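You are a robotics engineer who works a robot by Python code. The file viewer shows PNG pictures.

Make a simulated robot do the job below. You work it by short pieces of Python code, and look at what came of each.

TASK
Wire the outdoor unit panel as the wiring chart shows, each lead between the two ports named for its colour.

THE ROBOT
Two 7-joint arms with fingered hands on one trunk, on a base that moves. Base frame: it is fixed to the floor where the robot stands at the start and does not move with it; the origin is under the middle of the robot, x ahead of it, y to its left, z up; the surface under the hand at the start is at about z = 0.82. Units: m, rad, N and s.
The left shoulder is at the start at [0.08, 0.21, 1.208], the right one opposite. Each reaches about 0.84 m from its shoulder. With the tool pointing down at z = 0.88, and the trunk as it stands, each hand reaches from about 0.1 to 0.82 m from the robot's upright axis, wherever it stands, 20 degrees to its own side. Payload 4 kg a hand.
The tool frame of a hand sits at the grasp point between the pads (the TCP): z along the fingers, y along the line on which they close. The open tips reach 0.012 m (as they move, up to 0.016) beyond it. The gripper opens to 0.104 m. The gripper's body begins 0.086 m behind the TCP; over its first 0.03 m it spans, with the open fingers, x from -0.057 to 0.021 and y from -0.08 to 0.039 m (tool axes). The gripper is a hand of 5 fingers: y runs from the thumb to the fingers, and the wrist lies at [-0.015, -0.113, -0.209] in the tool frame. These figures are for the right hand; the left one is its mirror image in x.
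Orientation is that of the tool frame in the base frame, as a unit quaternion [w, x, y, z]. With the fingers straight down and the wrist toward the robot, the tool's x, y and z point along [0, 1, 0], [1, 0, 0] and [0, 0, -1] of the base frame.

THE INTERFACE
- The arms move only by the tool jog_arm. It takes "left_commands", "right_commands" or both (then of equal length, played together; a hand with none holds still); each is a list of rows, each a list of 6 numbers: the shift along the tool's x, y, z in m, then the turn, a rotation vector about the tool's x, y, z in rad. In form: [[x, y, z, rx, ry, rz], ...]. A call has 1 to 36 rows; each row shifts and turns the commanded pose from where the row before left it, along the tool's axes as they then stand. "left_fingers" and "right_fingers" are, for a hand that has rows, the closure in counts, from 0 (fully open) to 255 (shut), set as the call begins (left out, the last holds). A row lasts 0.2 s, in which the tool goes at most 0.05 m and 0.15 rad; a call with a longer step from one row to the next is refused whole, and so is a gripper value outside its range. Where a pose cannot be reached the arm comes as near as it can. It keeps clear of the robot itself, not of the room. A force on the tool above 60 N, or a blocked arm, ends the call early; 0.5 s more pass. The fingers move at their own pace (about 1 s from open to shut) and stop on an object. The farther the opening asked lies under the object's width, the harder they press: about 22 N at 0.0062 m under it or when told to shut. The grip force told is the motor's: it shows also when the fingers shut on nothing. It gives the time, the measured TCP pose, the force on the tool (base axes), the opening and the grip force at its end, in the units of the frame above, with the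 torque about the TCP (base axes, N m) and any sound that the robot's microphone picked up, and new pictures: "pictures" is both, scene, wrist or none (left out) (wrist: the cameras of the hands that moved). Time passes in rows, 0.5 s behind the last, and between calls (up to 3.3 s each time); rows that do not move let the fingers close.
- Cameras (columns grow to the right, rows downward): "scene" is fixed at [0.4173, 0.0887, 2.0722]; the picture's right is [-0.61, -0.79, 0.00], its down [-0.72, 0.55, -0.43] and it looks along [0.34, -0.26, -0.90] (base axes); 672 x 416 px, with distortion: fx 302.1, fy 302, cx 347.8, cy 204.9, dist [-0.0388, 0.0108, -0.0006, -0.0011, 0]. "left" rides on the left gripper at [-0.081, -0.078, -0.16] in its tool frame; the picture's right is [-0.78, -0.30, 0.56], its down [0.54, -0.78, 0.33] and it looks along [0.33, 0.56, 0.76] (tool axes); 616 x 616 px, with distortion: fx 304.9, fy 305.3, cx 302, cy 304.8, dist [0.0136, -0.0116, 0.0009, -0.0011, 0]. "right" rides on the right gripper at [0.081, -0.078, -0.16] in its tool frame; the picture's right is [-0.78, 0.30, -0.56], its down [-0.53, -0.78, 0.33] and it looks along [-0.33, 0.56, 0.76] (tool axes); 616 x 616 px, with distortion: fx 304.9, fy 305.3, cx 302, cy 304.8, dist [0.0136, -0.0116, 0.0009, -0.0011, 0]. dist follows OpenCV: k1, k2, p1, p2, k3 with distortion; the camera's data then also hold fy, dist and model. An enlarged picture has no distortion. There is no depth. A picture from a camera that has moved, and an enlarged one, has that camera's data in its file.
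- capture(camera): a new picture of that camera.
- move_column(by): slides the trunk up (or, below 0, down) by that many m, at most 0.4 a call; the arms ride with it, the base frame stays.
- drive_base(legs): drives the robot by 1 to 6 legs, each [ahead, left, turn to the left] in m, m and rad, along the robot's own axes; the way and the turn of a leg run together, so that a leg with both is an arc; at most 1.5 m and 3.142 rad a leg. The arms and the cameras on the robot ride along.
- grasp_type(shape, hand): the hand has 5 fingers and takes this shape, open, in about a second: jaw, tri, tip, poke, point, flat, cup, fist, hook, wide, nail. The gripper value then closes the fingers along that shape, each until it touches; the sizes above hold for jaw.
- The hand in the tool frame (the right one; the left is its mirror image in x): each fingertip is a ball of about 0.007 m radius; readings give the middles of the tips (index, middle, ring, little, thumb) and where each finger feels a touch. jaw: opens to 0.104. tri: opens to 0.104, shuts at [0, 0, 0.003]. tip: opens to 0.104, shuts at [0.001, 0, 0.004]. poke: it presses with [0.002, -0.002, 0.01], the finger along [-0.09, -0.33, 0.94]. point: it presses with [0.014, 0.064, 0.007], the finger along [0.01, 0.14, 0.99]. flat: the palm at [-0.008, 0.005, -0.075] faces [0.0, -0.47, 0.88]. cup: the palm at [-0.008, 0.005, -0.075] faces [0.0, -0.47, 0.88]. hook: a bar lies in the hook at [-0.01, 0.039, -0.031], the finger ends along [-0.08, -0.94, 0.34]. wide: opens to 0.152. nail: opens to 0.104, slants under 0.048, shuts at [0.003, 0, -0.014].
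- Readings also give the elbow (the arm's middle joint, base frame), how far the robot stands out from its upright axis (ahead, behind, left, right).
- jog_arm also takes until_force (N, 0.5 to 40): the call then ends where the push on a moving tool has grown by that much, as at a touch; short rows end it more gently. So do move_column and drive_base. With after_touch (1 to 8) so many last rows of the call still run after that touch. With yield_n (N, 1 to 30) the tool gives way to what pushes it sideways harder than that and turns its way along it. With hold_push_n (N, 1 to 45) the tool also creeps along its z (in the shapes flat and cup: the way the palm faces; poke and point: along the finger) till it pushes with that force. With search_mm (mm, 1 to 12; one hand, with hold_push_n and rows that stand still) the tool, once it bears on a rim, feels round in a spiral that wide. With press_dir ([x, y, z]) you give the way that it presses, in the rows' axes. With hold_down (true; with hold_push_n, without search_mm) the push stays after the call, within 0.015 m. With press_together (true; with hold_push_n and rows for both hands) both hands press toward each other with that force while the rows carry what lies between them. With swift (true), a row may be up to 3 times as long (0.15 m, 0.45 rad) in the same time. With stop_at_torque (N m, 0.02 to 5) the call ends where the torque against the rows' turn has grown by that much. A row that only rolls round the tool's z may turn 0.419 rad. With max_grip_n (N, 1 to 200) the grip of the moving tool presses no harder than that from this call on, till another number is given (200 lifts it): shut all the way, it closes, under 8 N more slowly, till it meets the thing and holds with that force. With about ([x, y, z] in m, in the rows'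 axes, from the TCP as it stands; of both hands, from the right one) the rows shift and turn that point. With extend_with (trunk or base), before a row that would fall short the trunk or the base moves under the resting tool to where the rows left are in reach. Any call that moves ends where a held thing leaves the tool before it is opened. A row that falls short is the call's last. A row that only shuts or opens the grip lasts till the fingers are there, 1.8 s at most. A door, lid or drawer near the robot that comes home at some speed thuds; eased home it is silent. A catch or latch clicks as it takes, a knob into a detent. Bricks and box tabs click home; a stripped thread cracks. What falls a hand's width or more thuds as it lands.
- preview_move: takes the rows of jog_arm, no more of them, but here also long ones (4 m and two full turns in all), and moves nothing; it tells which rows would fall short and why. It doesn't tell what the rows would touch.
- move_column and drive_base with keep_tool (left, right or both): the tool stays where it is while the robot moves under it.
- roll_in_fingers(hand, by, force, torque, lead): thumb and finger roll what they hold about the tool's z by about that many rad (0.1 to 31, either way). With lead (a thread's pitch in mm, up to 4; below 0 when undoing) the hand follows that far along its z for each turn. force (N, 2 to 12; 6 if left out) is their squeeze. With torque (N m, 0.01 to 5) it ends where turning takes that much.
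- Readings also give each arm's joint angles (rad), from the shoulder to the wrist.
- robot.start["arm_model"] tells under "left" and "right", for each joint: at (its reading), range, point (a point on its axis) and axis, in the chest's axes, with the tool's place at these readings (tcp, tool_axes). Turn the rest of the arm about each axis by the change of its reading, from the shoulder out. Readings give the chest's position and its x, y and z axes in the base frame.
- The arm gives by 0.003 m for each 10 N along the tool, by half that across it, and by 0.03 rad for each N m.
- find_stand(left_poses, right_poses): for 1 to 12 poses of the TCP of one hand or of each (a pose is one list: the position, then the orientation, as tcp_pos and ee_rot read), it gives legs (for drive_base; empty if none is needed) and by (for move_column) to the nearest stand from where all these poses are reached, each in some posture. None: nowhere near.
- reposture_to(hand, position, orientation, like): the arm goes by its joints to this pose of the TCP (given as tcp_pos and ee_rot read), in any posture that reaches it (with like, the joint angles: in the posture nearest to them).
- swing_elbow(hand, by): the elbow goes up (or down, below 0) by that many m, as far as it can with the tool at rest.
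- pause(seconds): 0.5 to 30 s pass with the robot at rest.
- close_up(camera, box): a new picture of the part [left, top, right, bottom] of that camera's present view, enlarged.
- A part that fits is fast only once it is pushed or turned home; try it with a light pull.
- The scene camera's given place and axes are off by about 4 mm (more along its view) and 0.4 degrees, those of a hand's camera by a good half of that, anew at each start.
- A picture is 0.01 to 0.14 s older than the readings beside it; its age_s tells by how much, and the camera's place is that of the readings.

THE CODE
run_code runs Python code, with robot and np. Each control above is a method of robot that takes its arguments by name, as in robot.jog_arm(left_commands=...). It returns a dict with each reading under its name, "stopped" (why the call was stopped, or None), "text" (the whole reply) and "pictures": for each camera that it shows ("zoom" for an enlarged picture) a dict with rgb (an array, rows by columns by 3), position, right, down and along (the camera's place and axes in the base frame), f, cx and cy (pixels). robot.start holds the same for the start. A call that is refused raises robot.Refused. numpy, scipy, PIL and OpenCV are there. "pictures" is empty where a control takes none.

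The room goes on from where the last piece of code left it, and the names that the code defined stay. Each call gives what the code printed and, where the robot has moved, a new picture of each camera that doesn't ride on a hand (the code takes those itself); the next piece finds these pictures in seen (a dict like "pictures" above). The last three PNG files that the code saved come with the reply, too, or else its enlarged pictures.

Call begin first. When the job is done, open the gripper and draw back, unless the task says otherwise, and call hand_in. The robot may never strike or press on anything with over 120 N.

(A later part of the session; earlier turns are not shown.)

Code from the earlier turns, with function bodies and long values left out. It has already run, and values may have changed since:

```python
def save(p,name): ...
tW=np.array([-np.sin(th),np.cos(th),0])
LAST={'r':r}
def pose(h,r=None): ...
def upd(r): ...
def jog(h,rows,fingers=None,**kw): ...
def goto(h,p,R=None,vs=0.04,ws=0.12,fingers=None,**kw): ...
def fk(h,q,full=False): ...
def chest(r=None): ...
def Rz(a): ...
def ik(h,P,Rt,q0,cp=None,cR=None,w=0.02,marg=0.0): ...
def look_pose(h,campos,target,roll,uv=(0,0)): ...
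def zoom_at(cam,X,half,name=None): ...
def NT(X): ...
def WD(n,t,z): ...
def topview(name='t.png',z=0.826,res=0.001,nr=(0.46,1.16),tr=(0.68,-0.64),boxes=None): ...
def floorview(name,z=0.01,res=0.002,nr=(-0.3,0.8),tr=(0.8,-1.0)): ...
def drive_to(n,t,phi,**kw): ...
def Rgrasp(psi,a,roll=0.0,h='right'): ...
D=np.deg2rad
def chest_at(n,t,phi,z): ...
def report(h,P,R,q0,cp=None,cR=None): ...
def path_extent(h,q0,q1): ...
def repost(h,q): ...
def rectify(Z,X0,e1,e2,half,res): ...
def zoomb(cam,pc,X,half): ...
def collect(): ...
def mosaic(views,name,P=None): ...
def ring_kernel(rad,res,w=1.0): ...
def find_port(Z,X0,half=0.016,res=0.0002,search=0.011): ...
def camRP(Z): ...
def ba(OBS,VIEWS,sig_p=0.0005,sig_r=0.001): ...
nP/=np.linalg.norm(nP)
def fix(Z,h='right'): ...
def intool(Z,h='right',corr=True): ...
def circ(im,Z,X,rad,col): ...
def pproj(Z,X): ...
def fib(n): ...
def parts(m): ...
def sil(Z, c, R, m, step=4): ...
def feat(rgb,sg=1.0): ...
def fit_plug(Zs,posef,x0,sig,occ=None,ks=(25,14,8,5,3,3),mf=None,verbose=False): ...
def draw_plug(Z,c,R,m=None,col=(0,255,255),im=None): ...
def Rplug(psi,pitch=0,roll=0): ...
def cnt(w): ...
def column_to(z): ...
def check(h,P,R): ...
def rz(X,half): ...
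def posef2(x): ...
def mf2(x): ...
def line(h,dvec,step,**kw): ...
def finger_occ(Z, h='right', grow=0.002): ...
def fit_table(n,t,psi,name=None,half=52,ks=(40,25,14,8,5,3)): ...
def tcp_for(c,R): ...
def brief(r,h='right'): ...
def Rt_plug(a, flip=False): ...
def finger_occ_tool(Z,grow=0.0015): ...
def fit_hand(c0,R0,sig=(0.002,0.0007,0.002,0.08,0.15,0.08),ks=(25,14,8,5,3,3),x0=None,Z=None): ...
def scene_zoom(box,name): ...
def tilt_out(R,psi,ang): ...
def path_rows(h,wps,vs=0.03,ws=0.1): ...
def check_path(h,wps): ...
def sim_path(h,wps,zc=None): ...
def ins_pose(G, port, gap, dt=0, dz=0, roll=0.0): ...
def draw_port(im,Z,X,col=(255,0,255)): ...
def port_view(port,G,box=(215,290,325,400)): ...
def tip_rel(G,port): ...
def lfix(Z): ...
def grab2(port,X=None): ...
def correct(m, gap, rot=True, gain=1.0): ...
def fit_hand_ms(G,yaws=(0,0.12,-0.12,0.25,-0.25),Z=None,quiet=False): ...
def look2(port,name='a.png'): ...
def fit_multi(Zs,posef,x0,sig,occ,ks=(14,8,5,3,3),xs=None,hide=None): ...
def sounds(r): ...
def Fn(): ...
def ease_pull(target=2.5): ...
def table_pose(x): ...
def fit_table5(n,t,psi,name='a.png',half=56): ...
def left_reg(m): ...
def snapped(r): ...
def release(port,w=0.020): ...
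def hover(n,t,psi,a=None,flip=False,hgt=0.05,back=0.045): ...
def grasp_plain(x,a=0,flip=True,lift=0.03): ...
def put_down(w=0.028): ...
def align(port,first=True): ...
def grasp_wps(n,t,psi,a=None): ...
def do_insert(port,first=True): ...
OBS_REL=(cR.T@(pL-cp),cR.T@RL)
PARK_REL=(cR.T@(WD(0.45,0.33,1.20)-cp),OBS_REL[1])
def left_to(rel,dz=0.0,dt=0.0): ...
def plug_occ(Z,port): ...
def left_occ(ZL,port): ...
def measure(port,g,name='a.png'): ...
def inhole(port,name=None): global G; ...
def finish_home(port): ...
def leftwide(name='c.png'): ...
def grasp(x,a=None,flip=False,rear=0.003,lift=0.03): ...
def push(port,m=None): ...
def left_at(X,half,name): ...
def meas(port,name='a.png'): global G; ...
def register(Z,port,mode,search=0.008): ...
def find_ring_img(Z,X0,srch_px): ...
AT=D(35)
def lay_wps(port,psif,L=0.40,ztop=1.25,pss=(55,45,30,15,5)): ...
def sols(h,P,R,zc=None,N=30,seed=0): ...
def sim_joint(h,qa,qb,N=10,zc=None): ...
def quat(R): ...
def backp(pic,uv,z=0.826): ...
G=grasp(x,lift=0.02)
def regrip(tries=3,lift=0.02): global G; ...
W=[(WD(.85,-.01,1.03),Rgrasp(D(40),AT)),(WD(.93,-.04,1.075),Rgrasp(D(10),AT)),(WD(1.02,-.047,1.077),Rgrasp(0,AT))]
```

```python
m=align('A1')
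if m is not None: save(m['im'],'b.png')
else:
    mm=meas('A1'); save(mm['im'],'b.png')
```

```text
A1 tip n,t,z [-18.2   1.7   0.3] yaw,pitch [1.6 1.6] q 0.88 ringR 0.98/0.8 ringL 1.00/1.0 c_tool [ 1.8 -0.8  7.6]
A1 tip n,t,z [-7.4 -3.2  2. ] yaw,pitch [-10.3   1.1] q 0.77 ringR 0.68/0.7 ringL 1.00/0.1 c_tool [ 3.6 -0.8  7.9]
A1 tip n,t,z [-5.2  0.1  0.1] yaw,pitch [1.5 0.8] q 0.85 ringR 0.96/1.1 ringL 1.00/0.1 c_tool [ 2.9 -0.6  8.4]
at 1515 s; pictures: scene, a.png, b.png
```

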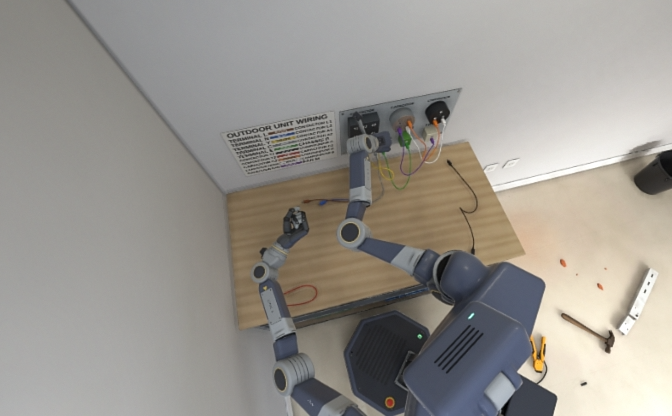

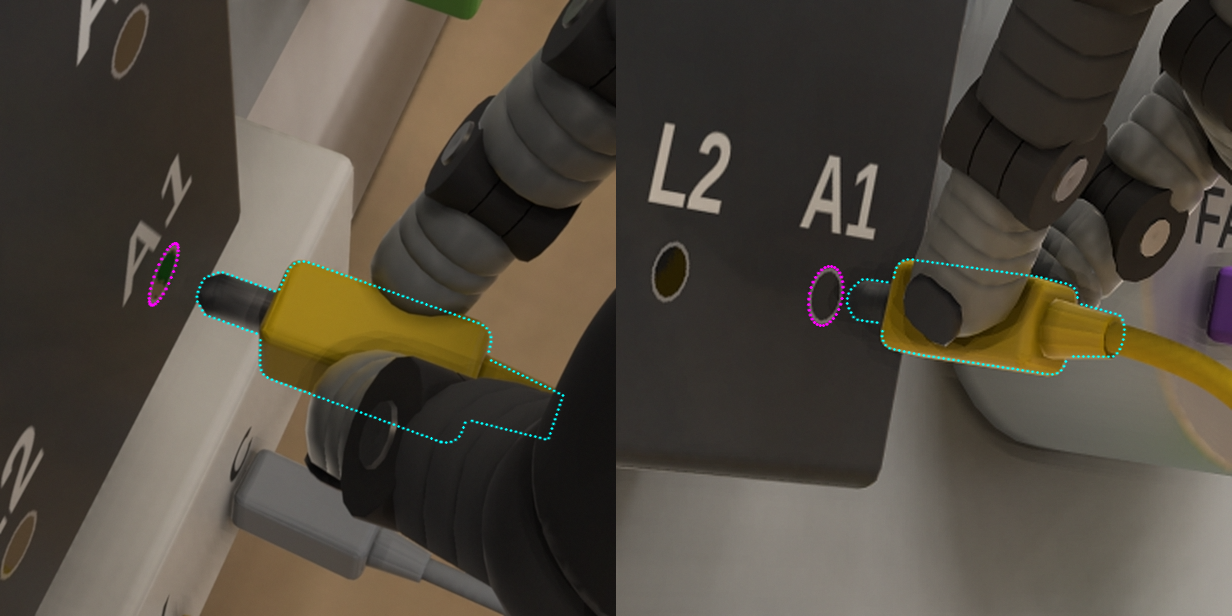

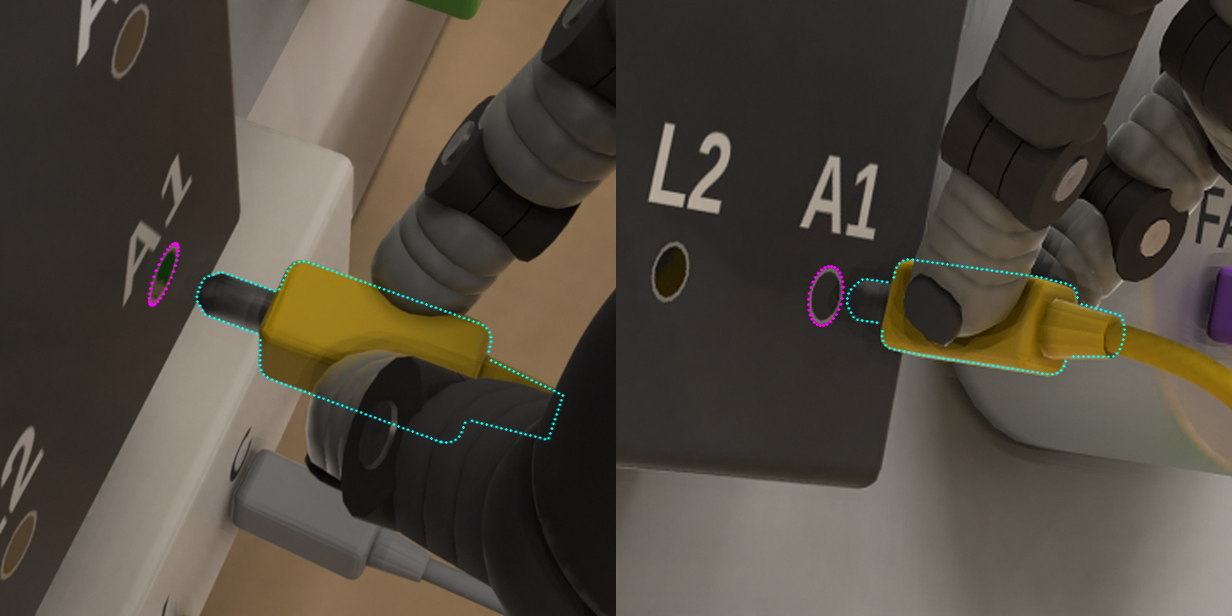

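```python
ok=push('A1',m); print(ok)
if ok: release('A1',w=0.018)
```

```text
STOPPED: stopped in row 12 (right hand): the force on the tool changed by as much as was asked; the commanded pose now lies on the row's line, as far along as the tool got
 depth -0.7 lat 4.0 -1.3 yaw,pitch,roll [ 8.9 -1.8 -0.6] q 0.76 F [-2.7 -0.5  0.2] gf 21.8 []
halt
False
at 1518 s; pictures: scene, a.png
```

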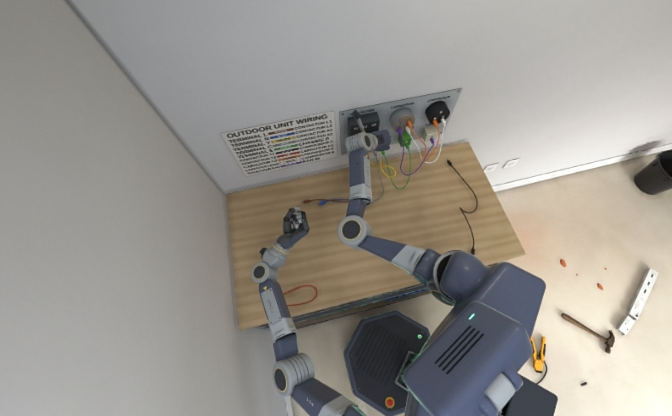

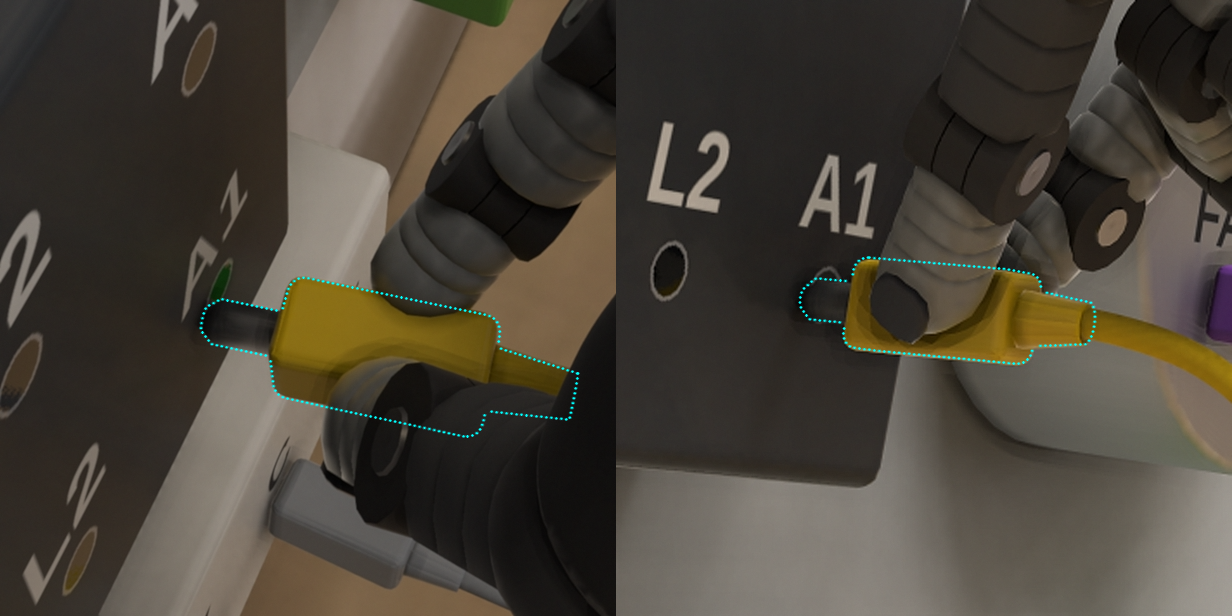

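```python
r=line('right',-nP*0.007,0.002); r=upd(robot.pause(seconds=1.0)); brief(r)
for i in range(3):
    m=meas('A1'); r=upd(robot.pause(seconds=1.0)); print(r['right_fingertips'][0],r['right_fingertips'][4],r['right_gripper_force'])
```

```text
tcp [ 1.0572 -0.0488  1.0764] F [ 1.  -0.3  0.1] w 0.0055 gf 21.8 tips [0.001, 0.0093, 0.0042] [0.0001, -0.0105, 0.0023] touch [[0.001, 0.0051, 0.0035], None, None, None, [-0.0001, -0.0073, 0.0023]] []
A1 tip n,t,z [-5.1  1.5 -0.1] yaw,pitch [5.4 0.9] q 0.82 ringR 0.96/0.8 ringL 1.00/0.1 c_tool [ 2.3 -0.5  8.5]
[0.001, 0.0093, 0.0042] [0.0001, -0.0105, 0.0023] 22.2
A1 tip n,t,z [-5.   1.4 -0.1] yaw,pitch [5.4 0.9] q 0.83 ringR 0.95/0.8 ringL 1.00/0.1 c_tool [ 2.3 -0.5  8.6]
[0.001, 0.0093, 0.0042] [0.0001, -0.0105, 0.0023] 22.0
A1 tip n,t,z [-5.   1.4 -0.1] yaw,pitch [5.3 0.9] q 0.84 ringR 0.93/0.8 ringL 1.00/0.1 c_tool [ 2.3 -0.5  8.5]
[0.001, 0.0093, 0.0042] [0.0001, -0.0105, 0.0023] 21.7
at 1524 s; pictures: scene, a.png
```

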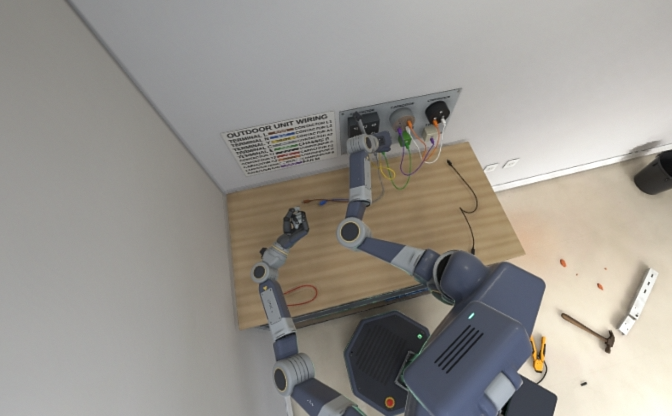

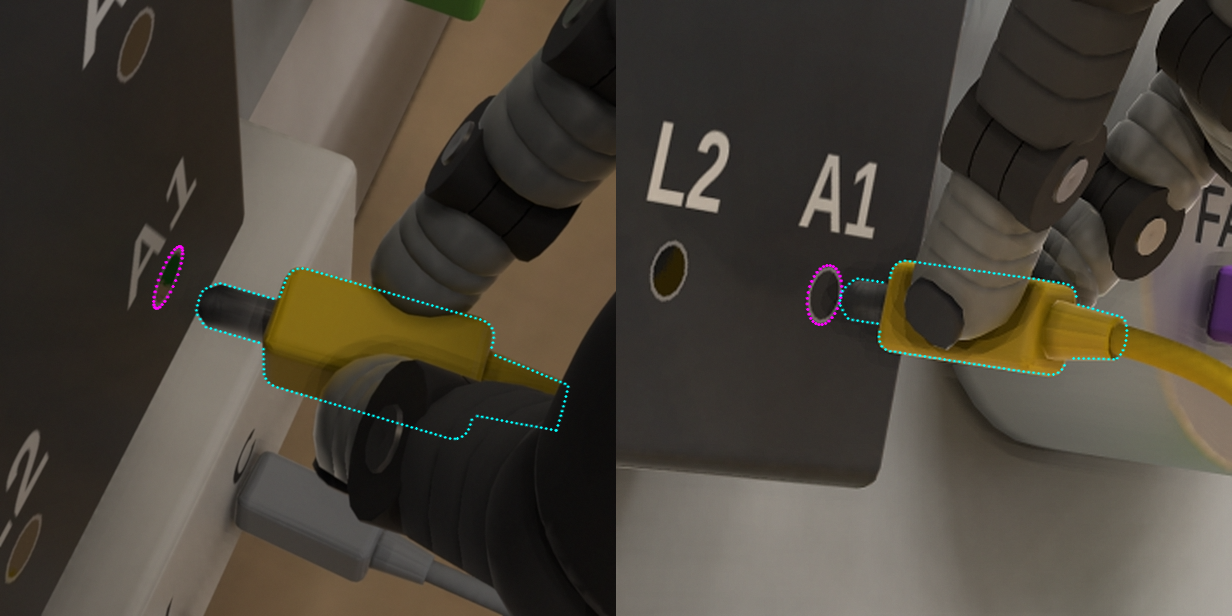

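```python
correct(m,0.003,gain=0.9); r=upd(robot.pause(seconds=0.7)); m=meas('A1'); print(r['right_fingertips'][0],r['right_fingertips'][4])
r=line('right',nP*0.001,0.0005); r=upd(robot.pause(seconds=0.7)); m=meas('A1'); print(r['right_fingertips'][0],r['right_fingertips'][4])
```

```text
A1 tip n,t,z [-3.   1.5 -0.2] yaw,pitch [0.6 0. ] q 0.89 ringR 0.80/1.6 ringL 0.80/0.1 c_tool [ 2.6 -0.9  7.7]
[0.001, 0.0093, 0.0042] [0.0001, -0.0105, 0.0023]
A1 tip n,t,z [-2.9  1.4 -0.2] yaw,pitch [0.6 0.1] q 0.86 ringR 0.79/1.5 ringL 0.79/0.1 c_tool [ 2.6 -0.9  7.7]
[0.001, 0.0093, 0.0042] [0.0001, -0.0105, 0.0023]
at 1528 s; pictures: scene, a.png
```

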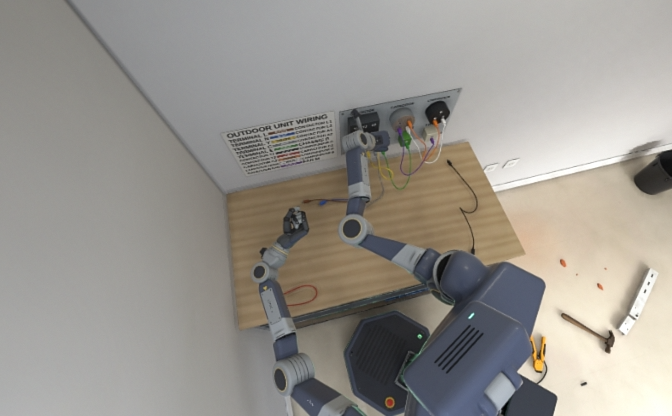

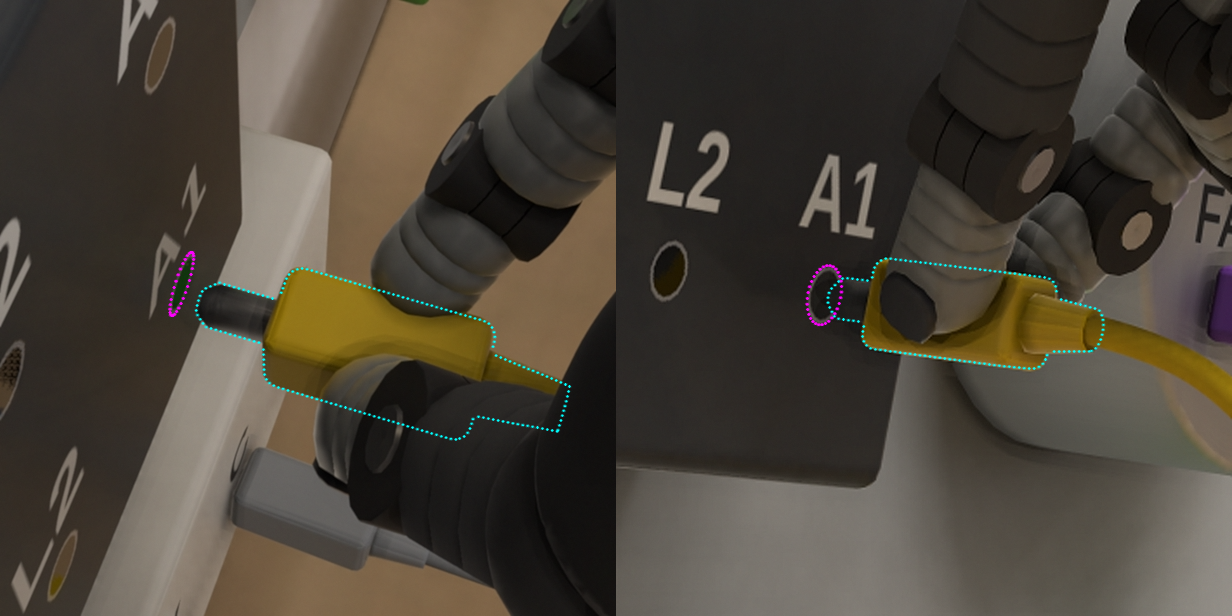

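```python
for i in range(3):
    correct(m,0.003,rot=False,gain=1.0); r=upd(robot.pause(seconds=0.7)); m=meas('A1'); print(r['right_fingertips'][0],r['right_fingertips'][4])
    if m['ok'] and np.abs(m['tip'][1:]).max()<0.0007: break
save(m['im'],'b.png')
if m['ok'] and np.abs(m['tip'][1:]).max()<0.0009:
    ok=push('A1',m); print(ok)
    if ok: release('A1',w=0.018)
```

```text
A1 tip n,t,z [-5.   0.3 -5.7] yaw,pitch [ 1.2 -0. ] q 0.53 ringR 0.69/3.3 ringL 0.83/0.1 c_tool [ 1.1  0.9 11.4]
[0.001, 0.0093, 0.0042] [0.0001, -0.0105, 0.0023]
A1 tip n,t,z [-3.9  1.6  5.5] yaw,pitch [ 2.  -0.1] q 0.70 ringR 0.71/3.9 ringL 1.00/0.1 c_tool [ 2.5 -1.   7.2]
[0.001, 0.0093, 0.0042] [0.0001, -0.0105, 0.0023]
A1 tip n,t,z [-3.2 -0.2 -0.1] yaw,pitch [ 1.8 -0.3] q 0.68 ringR 0.64/4.2 ringL 0.77/0.1 c_tool [ 2.8 -1.5  6.3]
[0.001, 0.0093, 0.0042] [0.0001, -0.0105, 0.0023]
at 1532 s; pictures: scene, a.png, b.png
```

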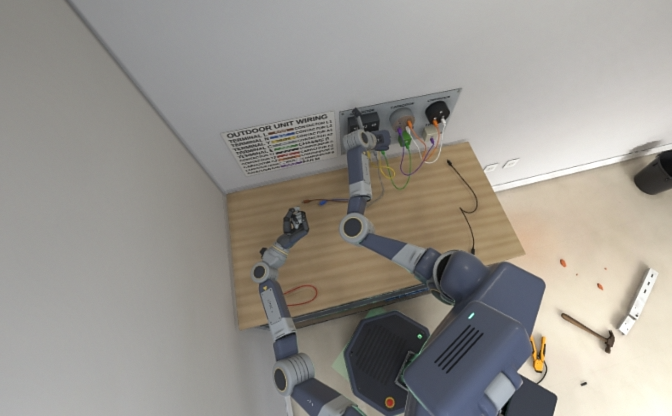

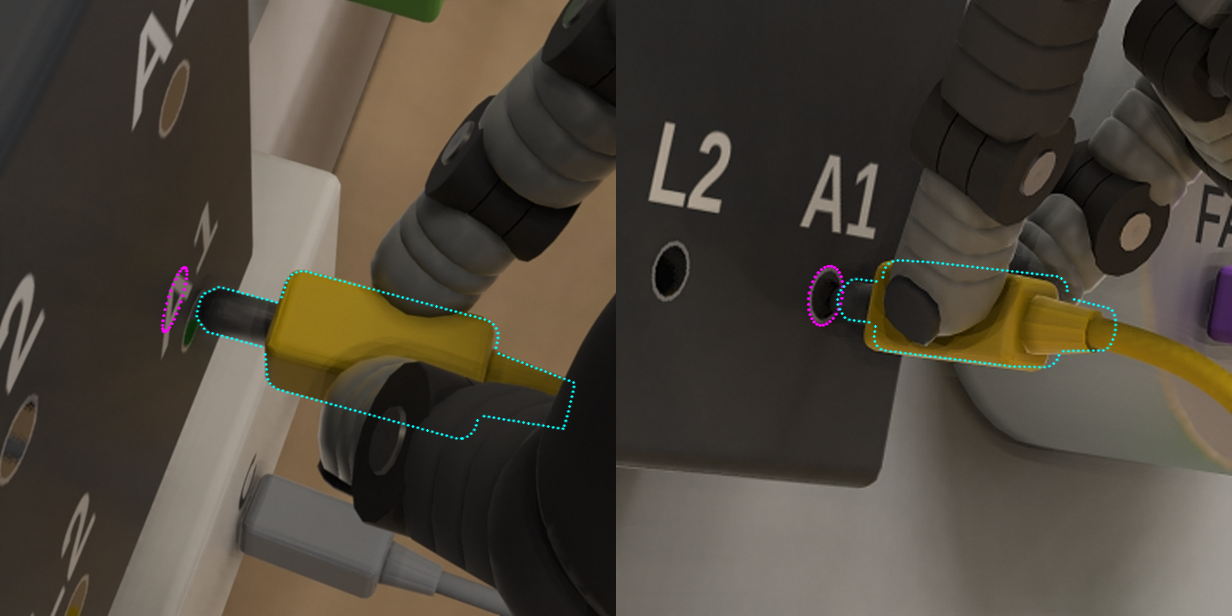

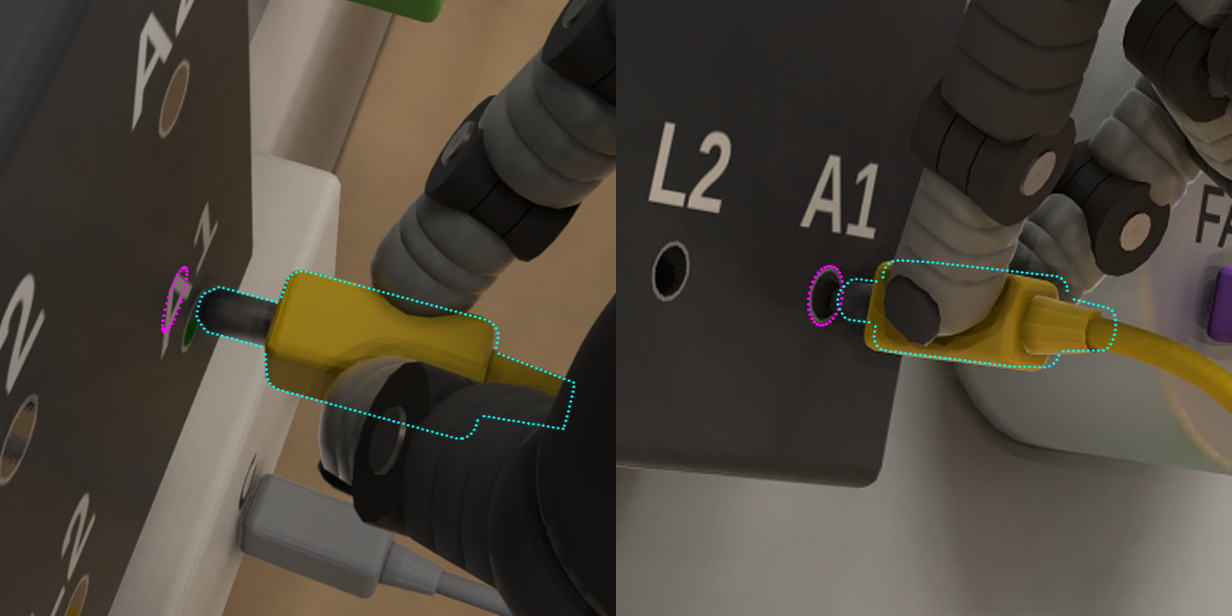

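```python
r=line('right',-nP*0.006+tW*0.002,0.002); r=upd(robot.pause(seconds=1.0)); brief(r)
m=align('A1',first=False)
if m is not None: save(m['im'],'b.png')
```

```text
tcp [ 1.057  -0.0491  1.0782] F [ 0.2 -0.2  0. ] w 0.0055 gf 21.5 tips [0.001, 0.0093, 0.0042] [0.0001, -0.0105, 0.0023] touch [[0.0014, 0.0051, 0.0043], None, None, None, [0.0002, -0.0078, 0.0027]] []
A1 tip n,t,z [-5.8 -0.7 -0.4] yaw,pitch [ 1.8 -0.1] q 0.85 ringR 0.85/1.3 ringL 1.00/0.1 c_tool [ 2.3 -0.9  7.4]
A1 tip n,t,z [-7.7  0.9 -0.1] yaw,pitch [-0.  -0.3] q 0.85 ringR 0.77/0.7 ringL 1.00/0.0 c_tool [ 2.3 -1.   7.4]
A1 tip n,t,z [-4.4 -0.1  0.1] yaw,pitch [0. 0.] q 0.87 ringR 0.78/1.1 ringL 1.00/0.1 c_tool [ 2.2 -0.7  7.9]
at 1538 s; pictures: scene, a.png, b.png
```

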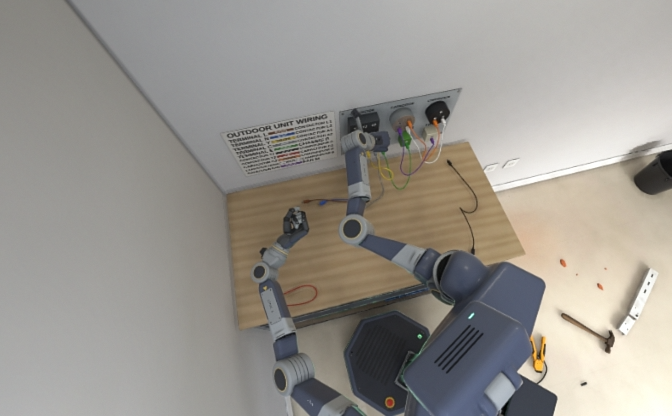

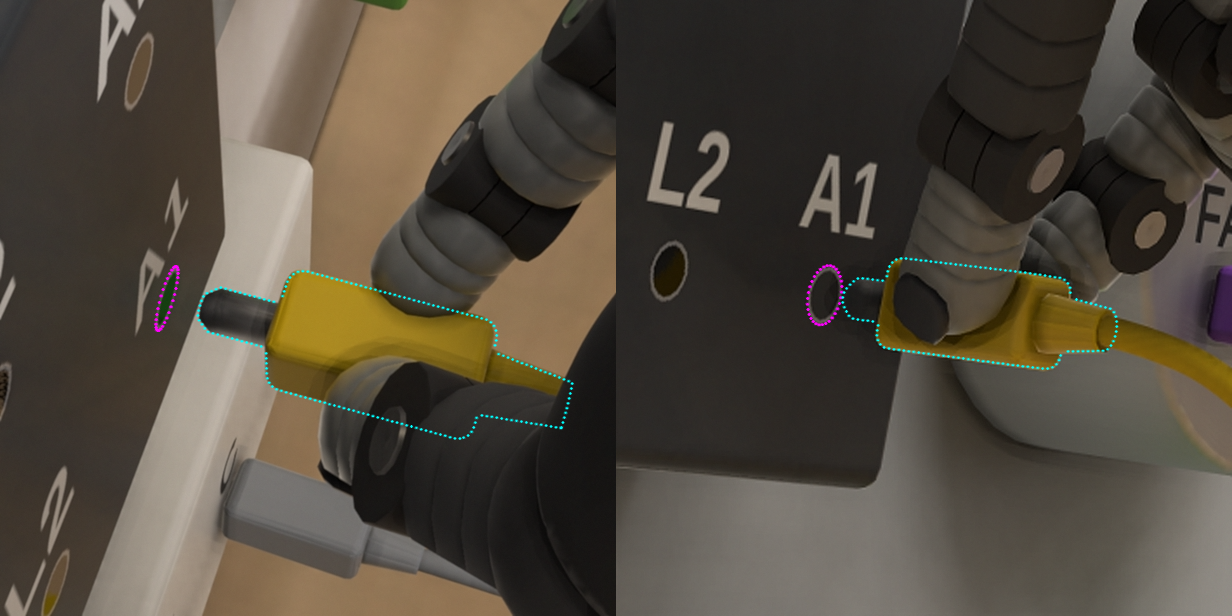

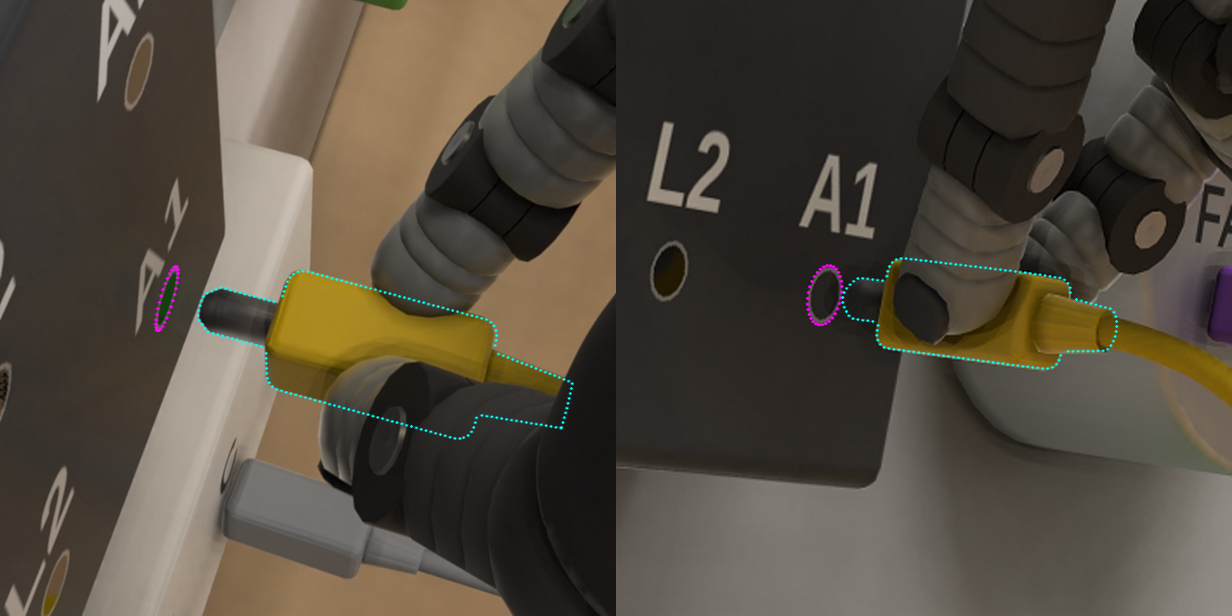

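```python
ok=push('A1',m); print(ok)
if ok: release('A1',w=0.018)
```

```text
STOPPED: stopped in row 11 (right hand): the force on the tool changed by as much as was asked; the commanded pose now lies on the row's line, as far along as the tool got
 depth 1.9 lat 0.2 1.4 yaw,pitch,roll [ 2.3 -0.1 -1.2] q 0.89 F [-0.9  1.4  0.8] gf 21.9 []
 depth 1.3 lat 0.0 -0.3 yaw,pitch,roll [ 2.2 -0.4 -1.7] q 0.89 F [-2.7  1.  -0.6] gf 22.2 []
 depth 2.3 lat -0.4 0.4 yaw,pitch,roll [ 1.3 -0.4 -2.2] q 0.89 F [-5.7 -0.8  0.9] gf 21.4 []
 depth 3.7 lat -0.1 0.3 yaw,pitch,roll [ 1.  -2.3 -3.3] q 0.88 F [-8.6 -1.1  1.3] gf 22.4 []
 depth 5.7 lat 0.2 1.2 yaw,pitch,roll [ 1.8 -1.9 -4.5] q 0.87 F [-11.8  -0.7   1.9] gf 22.0 []
 SNAP [-10.4  -1.3   0.7]
 home F [-11.9  -1.3   1.1]
True
pull F [ 3.8 -0.3 -0.1] steps 3 tcp [ 1.0715 -0.0465  1.0771]
tcp [ 1.0718 -0.0466  1.0769] F [-1.2  0.2 -1.1] w 0.0212 gf 0.1 tips [0.0011, 0.0161, 0.004] [0.0, -0.018, 0.003] touch None []
pulled back mm 3.3 []
at 1558 s; pictures: scene, a.png
```

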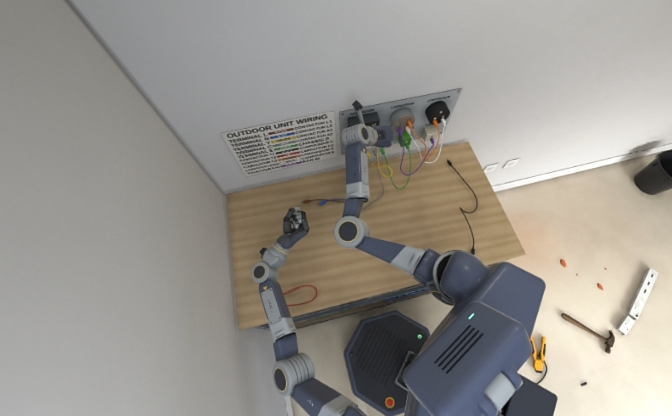

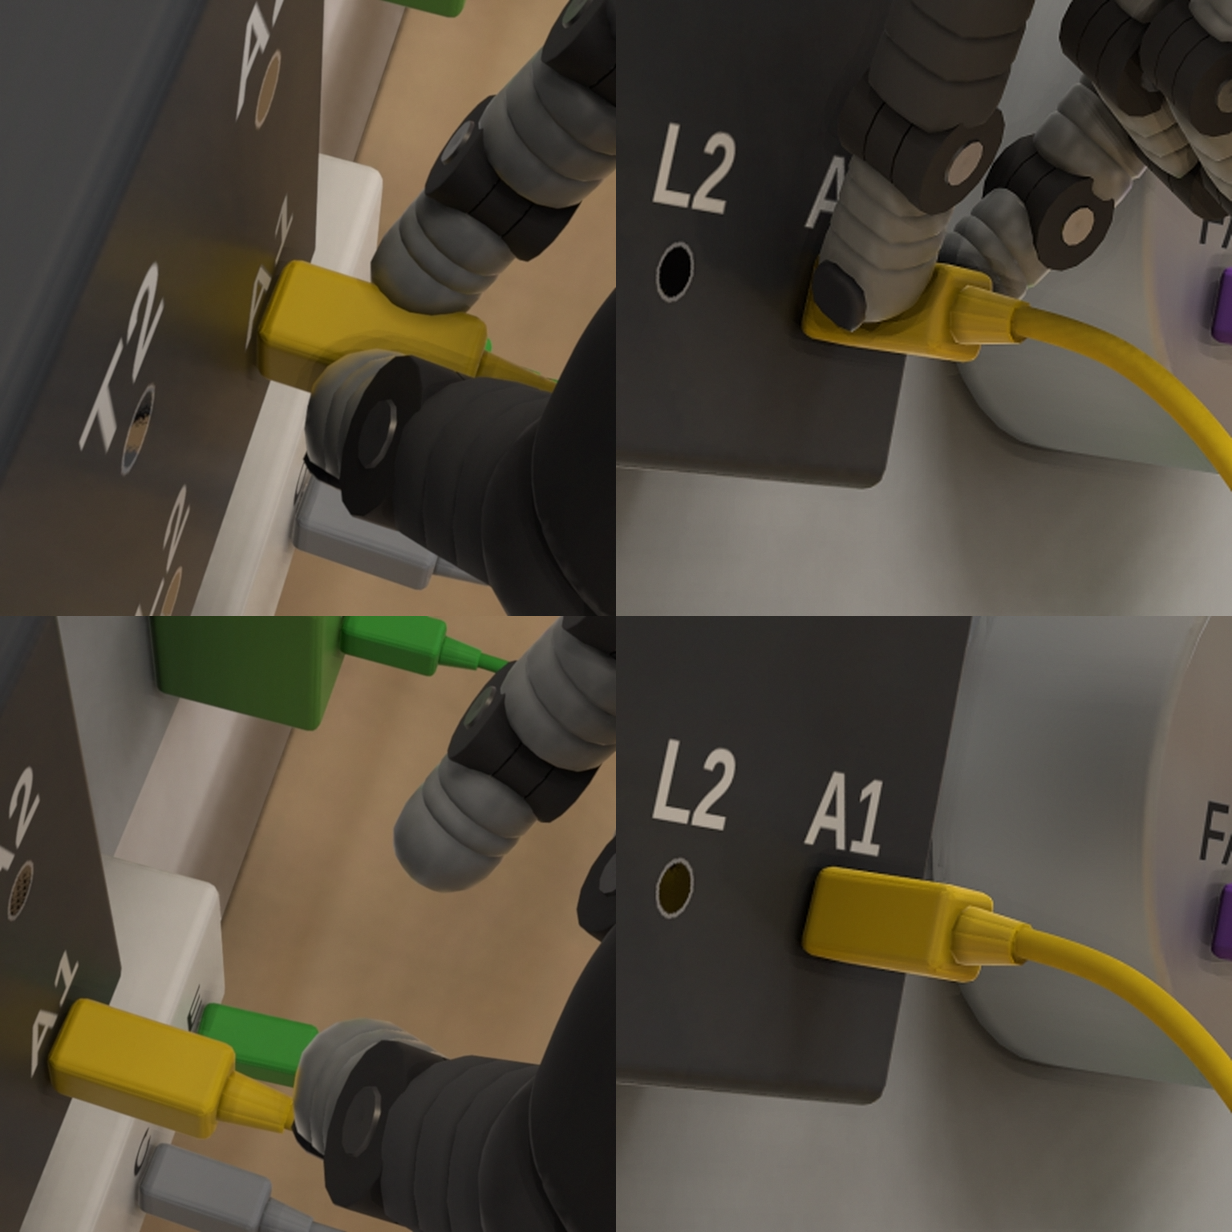

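```python
r=goto('right',WD(0.95,0.0,1.17),Rgrasp(D(10),D(35)),vs=0.025)
left_to(PARK_REL)
r=goto('right',WD(0.93,0.25,1.05),Rgrasp(D(70),D(30))); print(r['right_joint angles'],chest()[0][2])
sim_path('right',grasp_wps(.986,.288,D(88))+grasp_wps(1.03,.28,D(80)))
r=hover(.986,.286,D(88),back=0.03)
x,im=fit_table5(.986,.286,D(88),'b.png'); print(x)
save(robot.capture(camera='right')['pictures']['right'],'c.png')
```

```text
left at [0.45  0.334 1.23 ] elbow [0.02 0.36 1.02] [1.414, 0.572, -1.447, 2.025, -0.869, 1.218, -0.349]
goto err 0.0042 0.007
[-0.511, 1.297, 1.454, 1.443, -0.962, -0.895, 0.309] 1.2793
[-0.09  1.01  1.5   0.92 -0.27 -0.75 -0.3 ] 0.0 0.0 [0.58 0.16 1.12] [0.87 0.11 1.05]
[-0.01  0.99  1.49  0.6  -0.32 -0.49 -0.25] 0.0 0.0 [0.59 0.14 1.11] [0.87 0.16 0.99]
[-0.01  1.06  1.51  0.77 -0.44 -0.58 -0.11] 0.0 0.0 [0.6  0.15 1.13] [0.89 0.12 1.05]
[ 0.17  1.04  1.44  0.31 -0.73 -0.3   0.2 ] 0.0 0.0 [0.63 0.11 1.12] [0.9  0.17 0.99]
q [-0.099, 1.004, 1.484, 0.897, -0.267, -0.724, -0.272] elbow [0.58 0.15 1.12]
flat fit [0.9872 0.2831] 86.9 q 0.90 | free [0.987 0.283] [87.  -0.6 -3.3] q 0.94
[0.9872 0.2831 1.5173]
at 1570 s; pictures: scene, b.png, c.png
```

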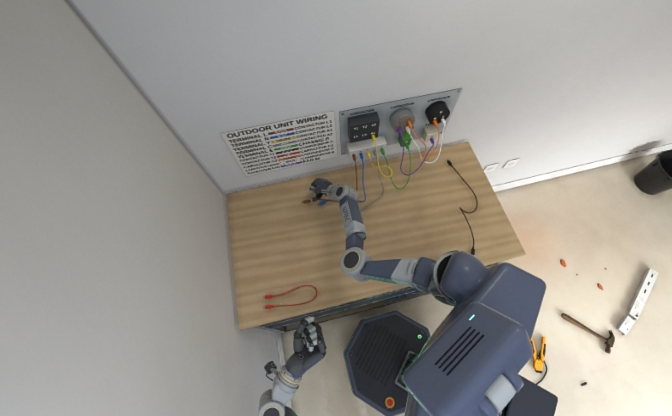

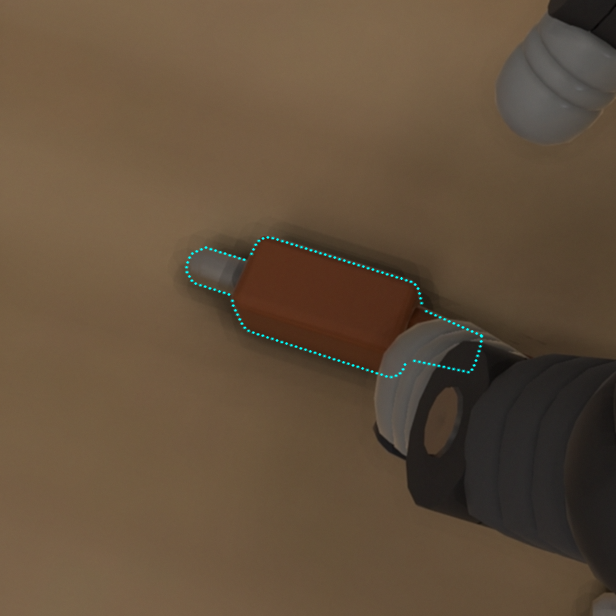

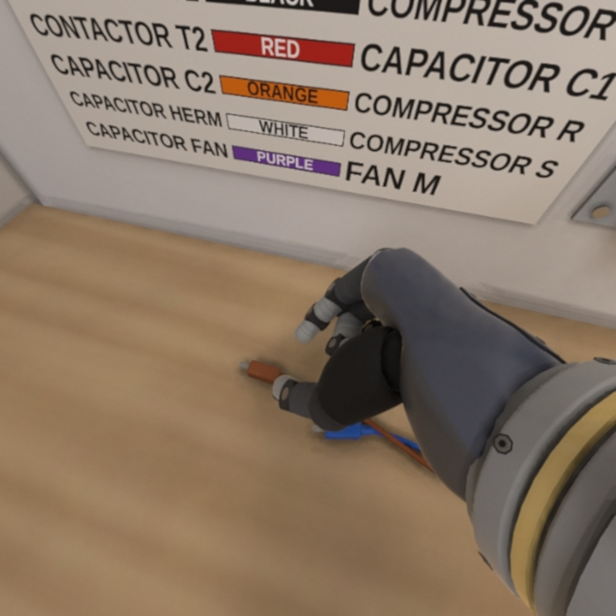

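```python
r=upd(robot.move_column(by=-0.04,keep_tool='right')); print(chest()[0][2],r['right_joint angles'])
G=grasp(x,lift=0.03); print(G is not None)
if G is not None:
    W=[(WD(1.01,.30,.875),Rgrasp(D(87),AT)),(WD(1.035,.305,.86),Rgrasp(D(87),AT)),(WD(1.035,.305,.828),Rgrasp(D(87),AT))]
    sim_path('right',W)
    if check_path('right',W):
        r=jog('right',path_rows('right',W[:2],0.012,0.1)); brief(r)
        put_down(0.026)
        r=goto('right',WD(.96,.20,.93),Rgrasp(D(100),AT))
        save(robot.capture(camera='right')['pictures']['right'],'c.png')
```

```text
1.2407 [-0.141, 1.061, 1.484, 1.007, -0.333, -0.815, -0.232]
STOPPED: stopped in row 8 (right hand): the force on the tool changed by as much as was asked; the commanded pose now lies on the row's line, as far along as the tool got
tcp [0.9861 0.2793 0.8324] F [ 0.5 -0.1  0.7] w 0.0279 gf 0.0 tips [0.0002, 0.0202, 0.0038] [-0.0001, -0.0211, 0.0027] touch [None, None, None, None, [-0.0041, -0.0235, 0.0103]] []
before closing: ahead of pinch 1.0 side 3.2 dpsi 0.7 q 0.81
tcp [0.9884 0.2784 0.8633] F [ 0.9 -0.3 -0.7] w 0.0087 gf 21.8 tips [0.0011, 0.0111, 0.0031] [0.0003, -0.0108, 0.0017] touch [[0.0012, 0.0076, 0.0026], None, None, None, [0.0007, -0.004, 0.0015]] []
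hand: c [0.3 2.1 8.9] roll,pitch(dn),yaw [0.4 0.9 2.8] q 0.92
True
[-0.04  1.11  1.42  0.7  -0.51 -0.62 -0.02] 0.0 0.0 [0.6  0.16 1.11] [0.89 0.17 1.04]
[ 0.12  1.13  1.37  0.42 -0.62 -0.5   0.08] 0.0 0.0 [0.63 0.13 1.11] [0.91 0.18 1.02]
[ 0.22  1.1   1.34  0.23 -0.67 -0.39  0.14] 0.0 0.0 [0.64 0.11 1.1 ] [0.91 0.18 0.99]
tcp [1.0327 0.3049 0.86  ] F [0.1 0.1 0.1] w 0.0087 gf 22.2 tips [0.0011, 0.0111, 0.0031] [0.0003, -0.0108, 0.0017] touch [[0.0011, 0.007, 0.0035], None, None, None, [0.0002, -0.0049, 0.0022]] []
STOPPED: stopped in row 9 (right hand): the force on the tool changed by as much as was asked; the commanded pose now lies on the row's line, as far along as the tool got
tcp [1.0334 0.3042 0.831 ] F [-0.6 -1.  -0.3] w 0.0087 gf 22.3 tips [0.0009, 0.0103, 0.0041] [0.0003, -0.0108, 0.0017] touch [[0.0011, 0.0064, 0.0031], None, None, None, [0.0004, -0.005, 0.0024]] []
at 1593 s; pictures: scene, a.png, c.png
```

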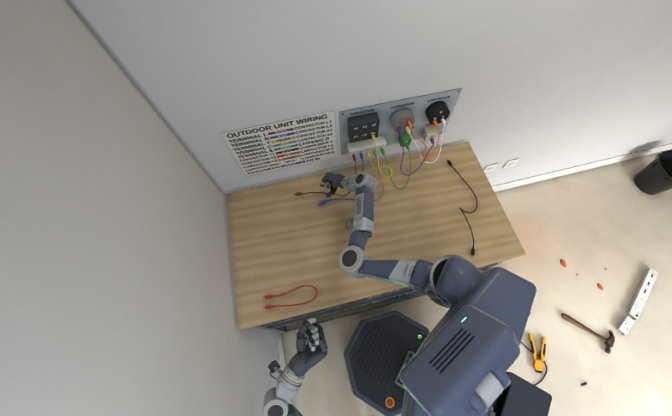

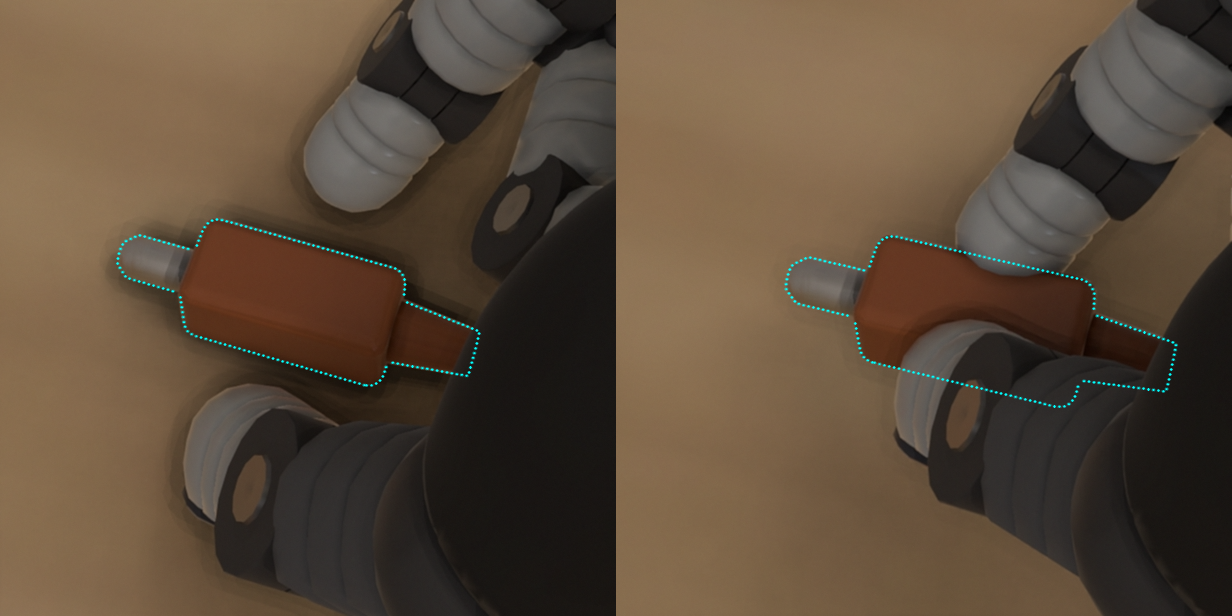

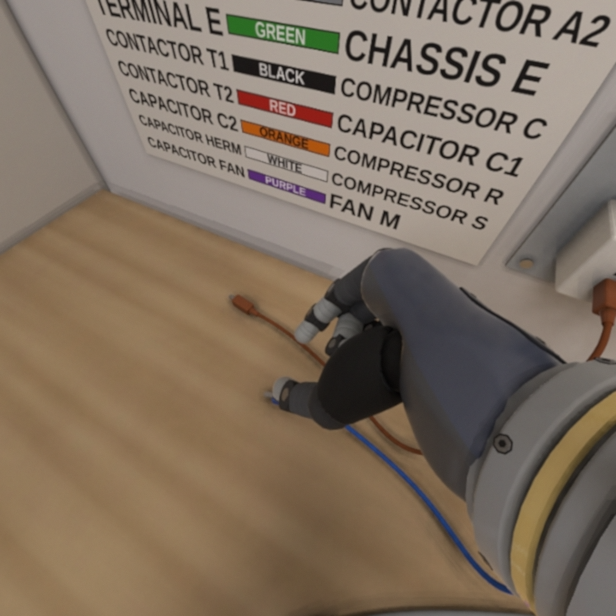

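```python
r=upd(robot.move_column(by=0.04,keep_tool='right'))
r=hover(.957,.215,D(105),back=0.03)
x,im=fit_table5(.957,.215,D(105),'b.png'); print(x)
G=grasp(x,lift=0.025); print(G is not None)
if G is not None and LAST['r']['right_gripper_force']<18: print(regrip())
```

```text
q [0.112, 0.981, 1.442, 0.911, -0.119, -1.108, -0.656] elbow [0.61 0.12 1.11]
flat fit [0.9617 0.2124] 106.4 q 0.96 | free [0.9616 0.2124] [106.1  -0.9   0.7] q 0.95
[0.9617 0.2124 1.8572]
STOPPED: stopped in row 8 (right hand): the force on the tool changed by as much as was asked; the commanded pose now lies on the row's line, as far along as the tool got
tcp [0.9641 0.208  0.8331] F [-0.5 -0.  -0.2] w 0.0264 gf 0.0 tips [0.0007, 0.0193, 0.0044] [-0.0002, -0.0203, 0.0025] touch None []
before closing: ahead of pinch 1.8 side 0.4 dpsi -0.1 q 0.81
tcp [0.9636 0.2089 0.8581] F [-0.6 -0.1 -0.4] w 0.0049 gf 21.7 tips [0.0022, 0.0095, 0.0039] [-0.0006, -0.0108, 0.0022] touch [[0.0009, 0.005, 0.0042], None, None, None, [0.0002, -0.0075, 0.0024]] []
hand: c [-0.2  0.4  9. ] roll,pitch(dn),yaw [-0.5  0.3  5.1] q 0.81
True
at 1605 s; pictures: scene, b.png, a.png
```

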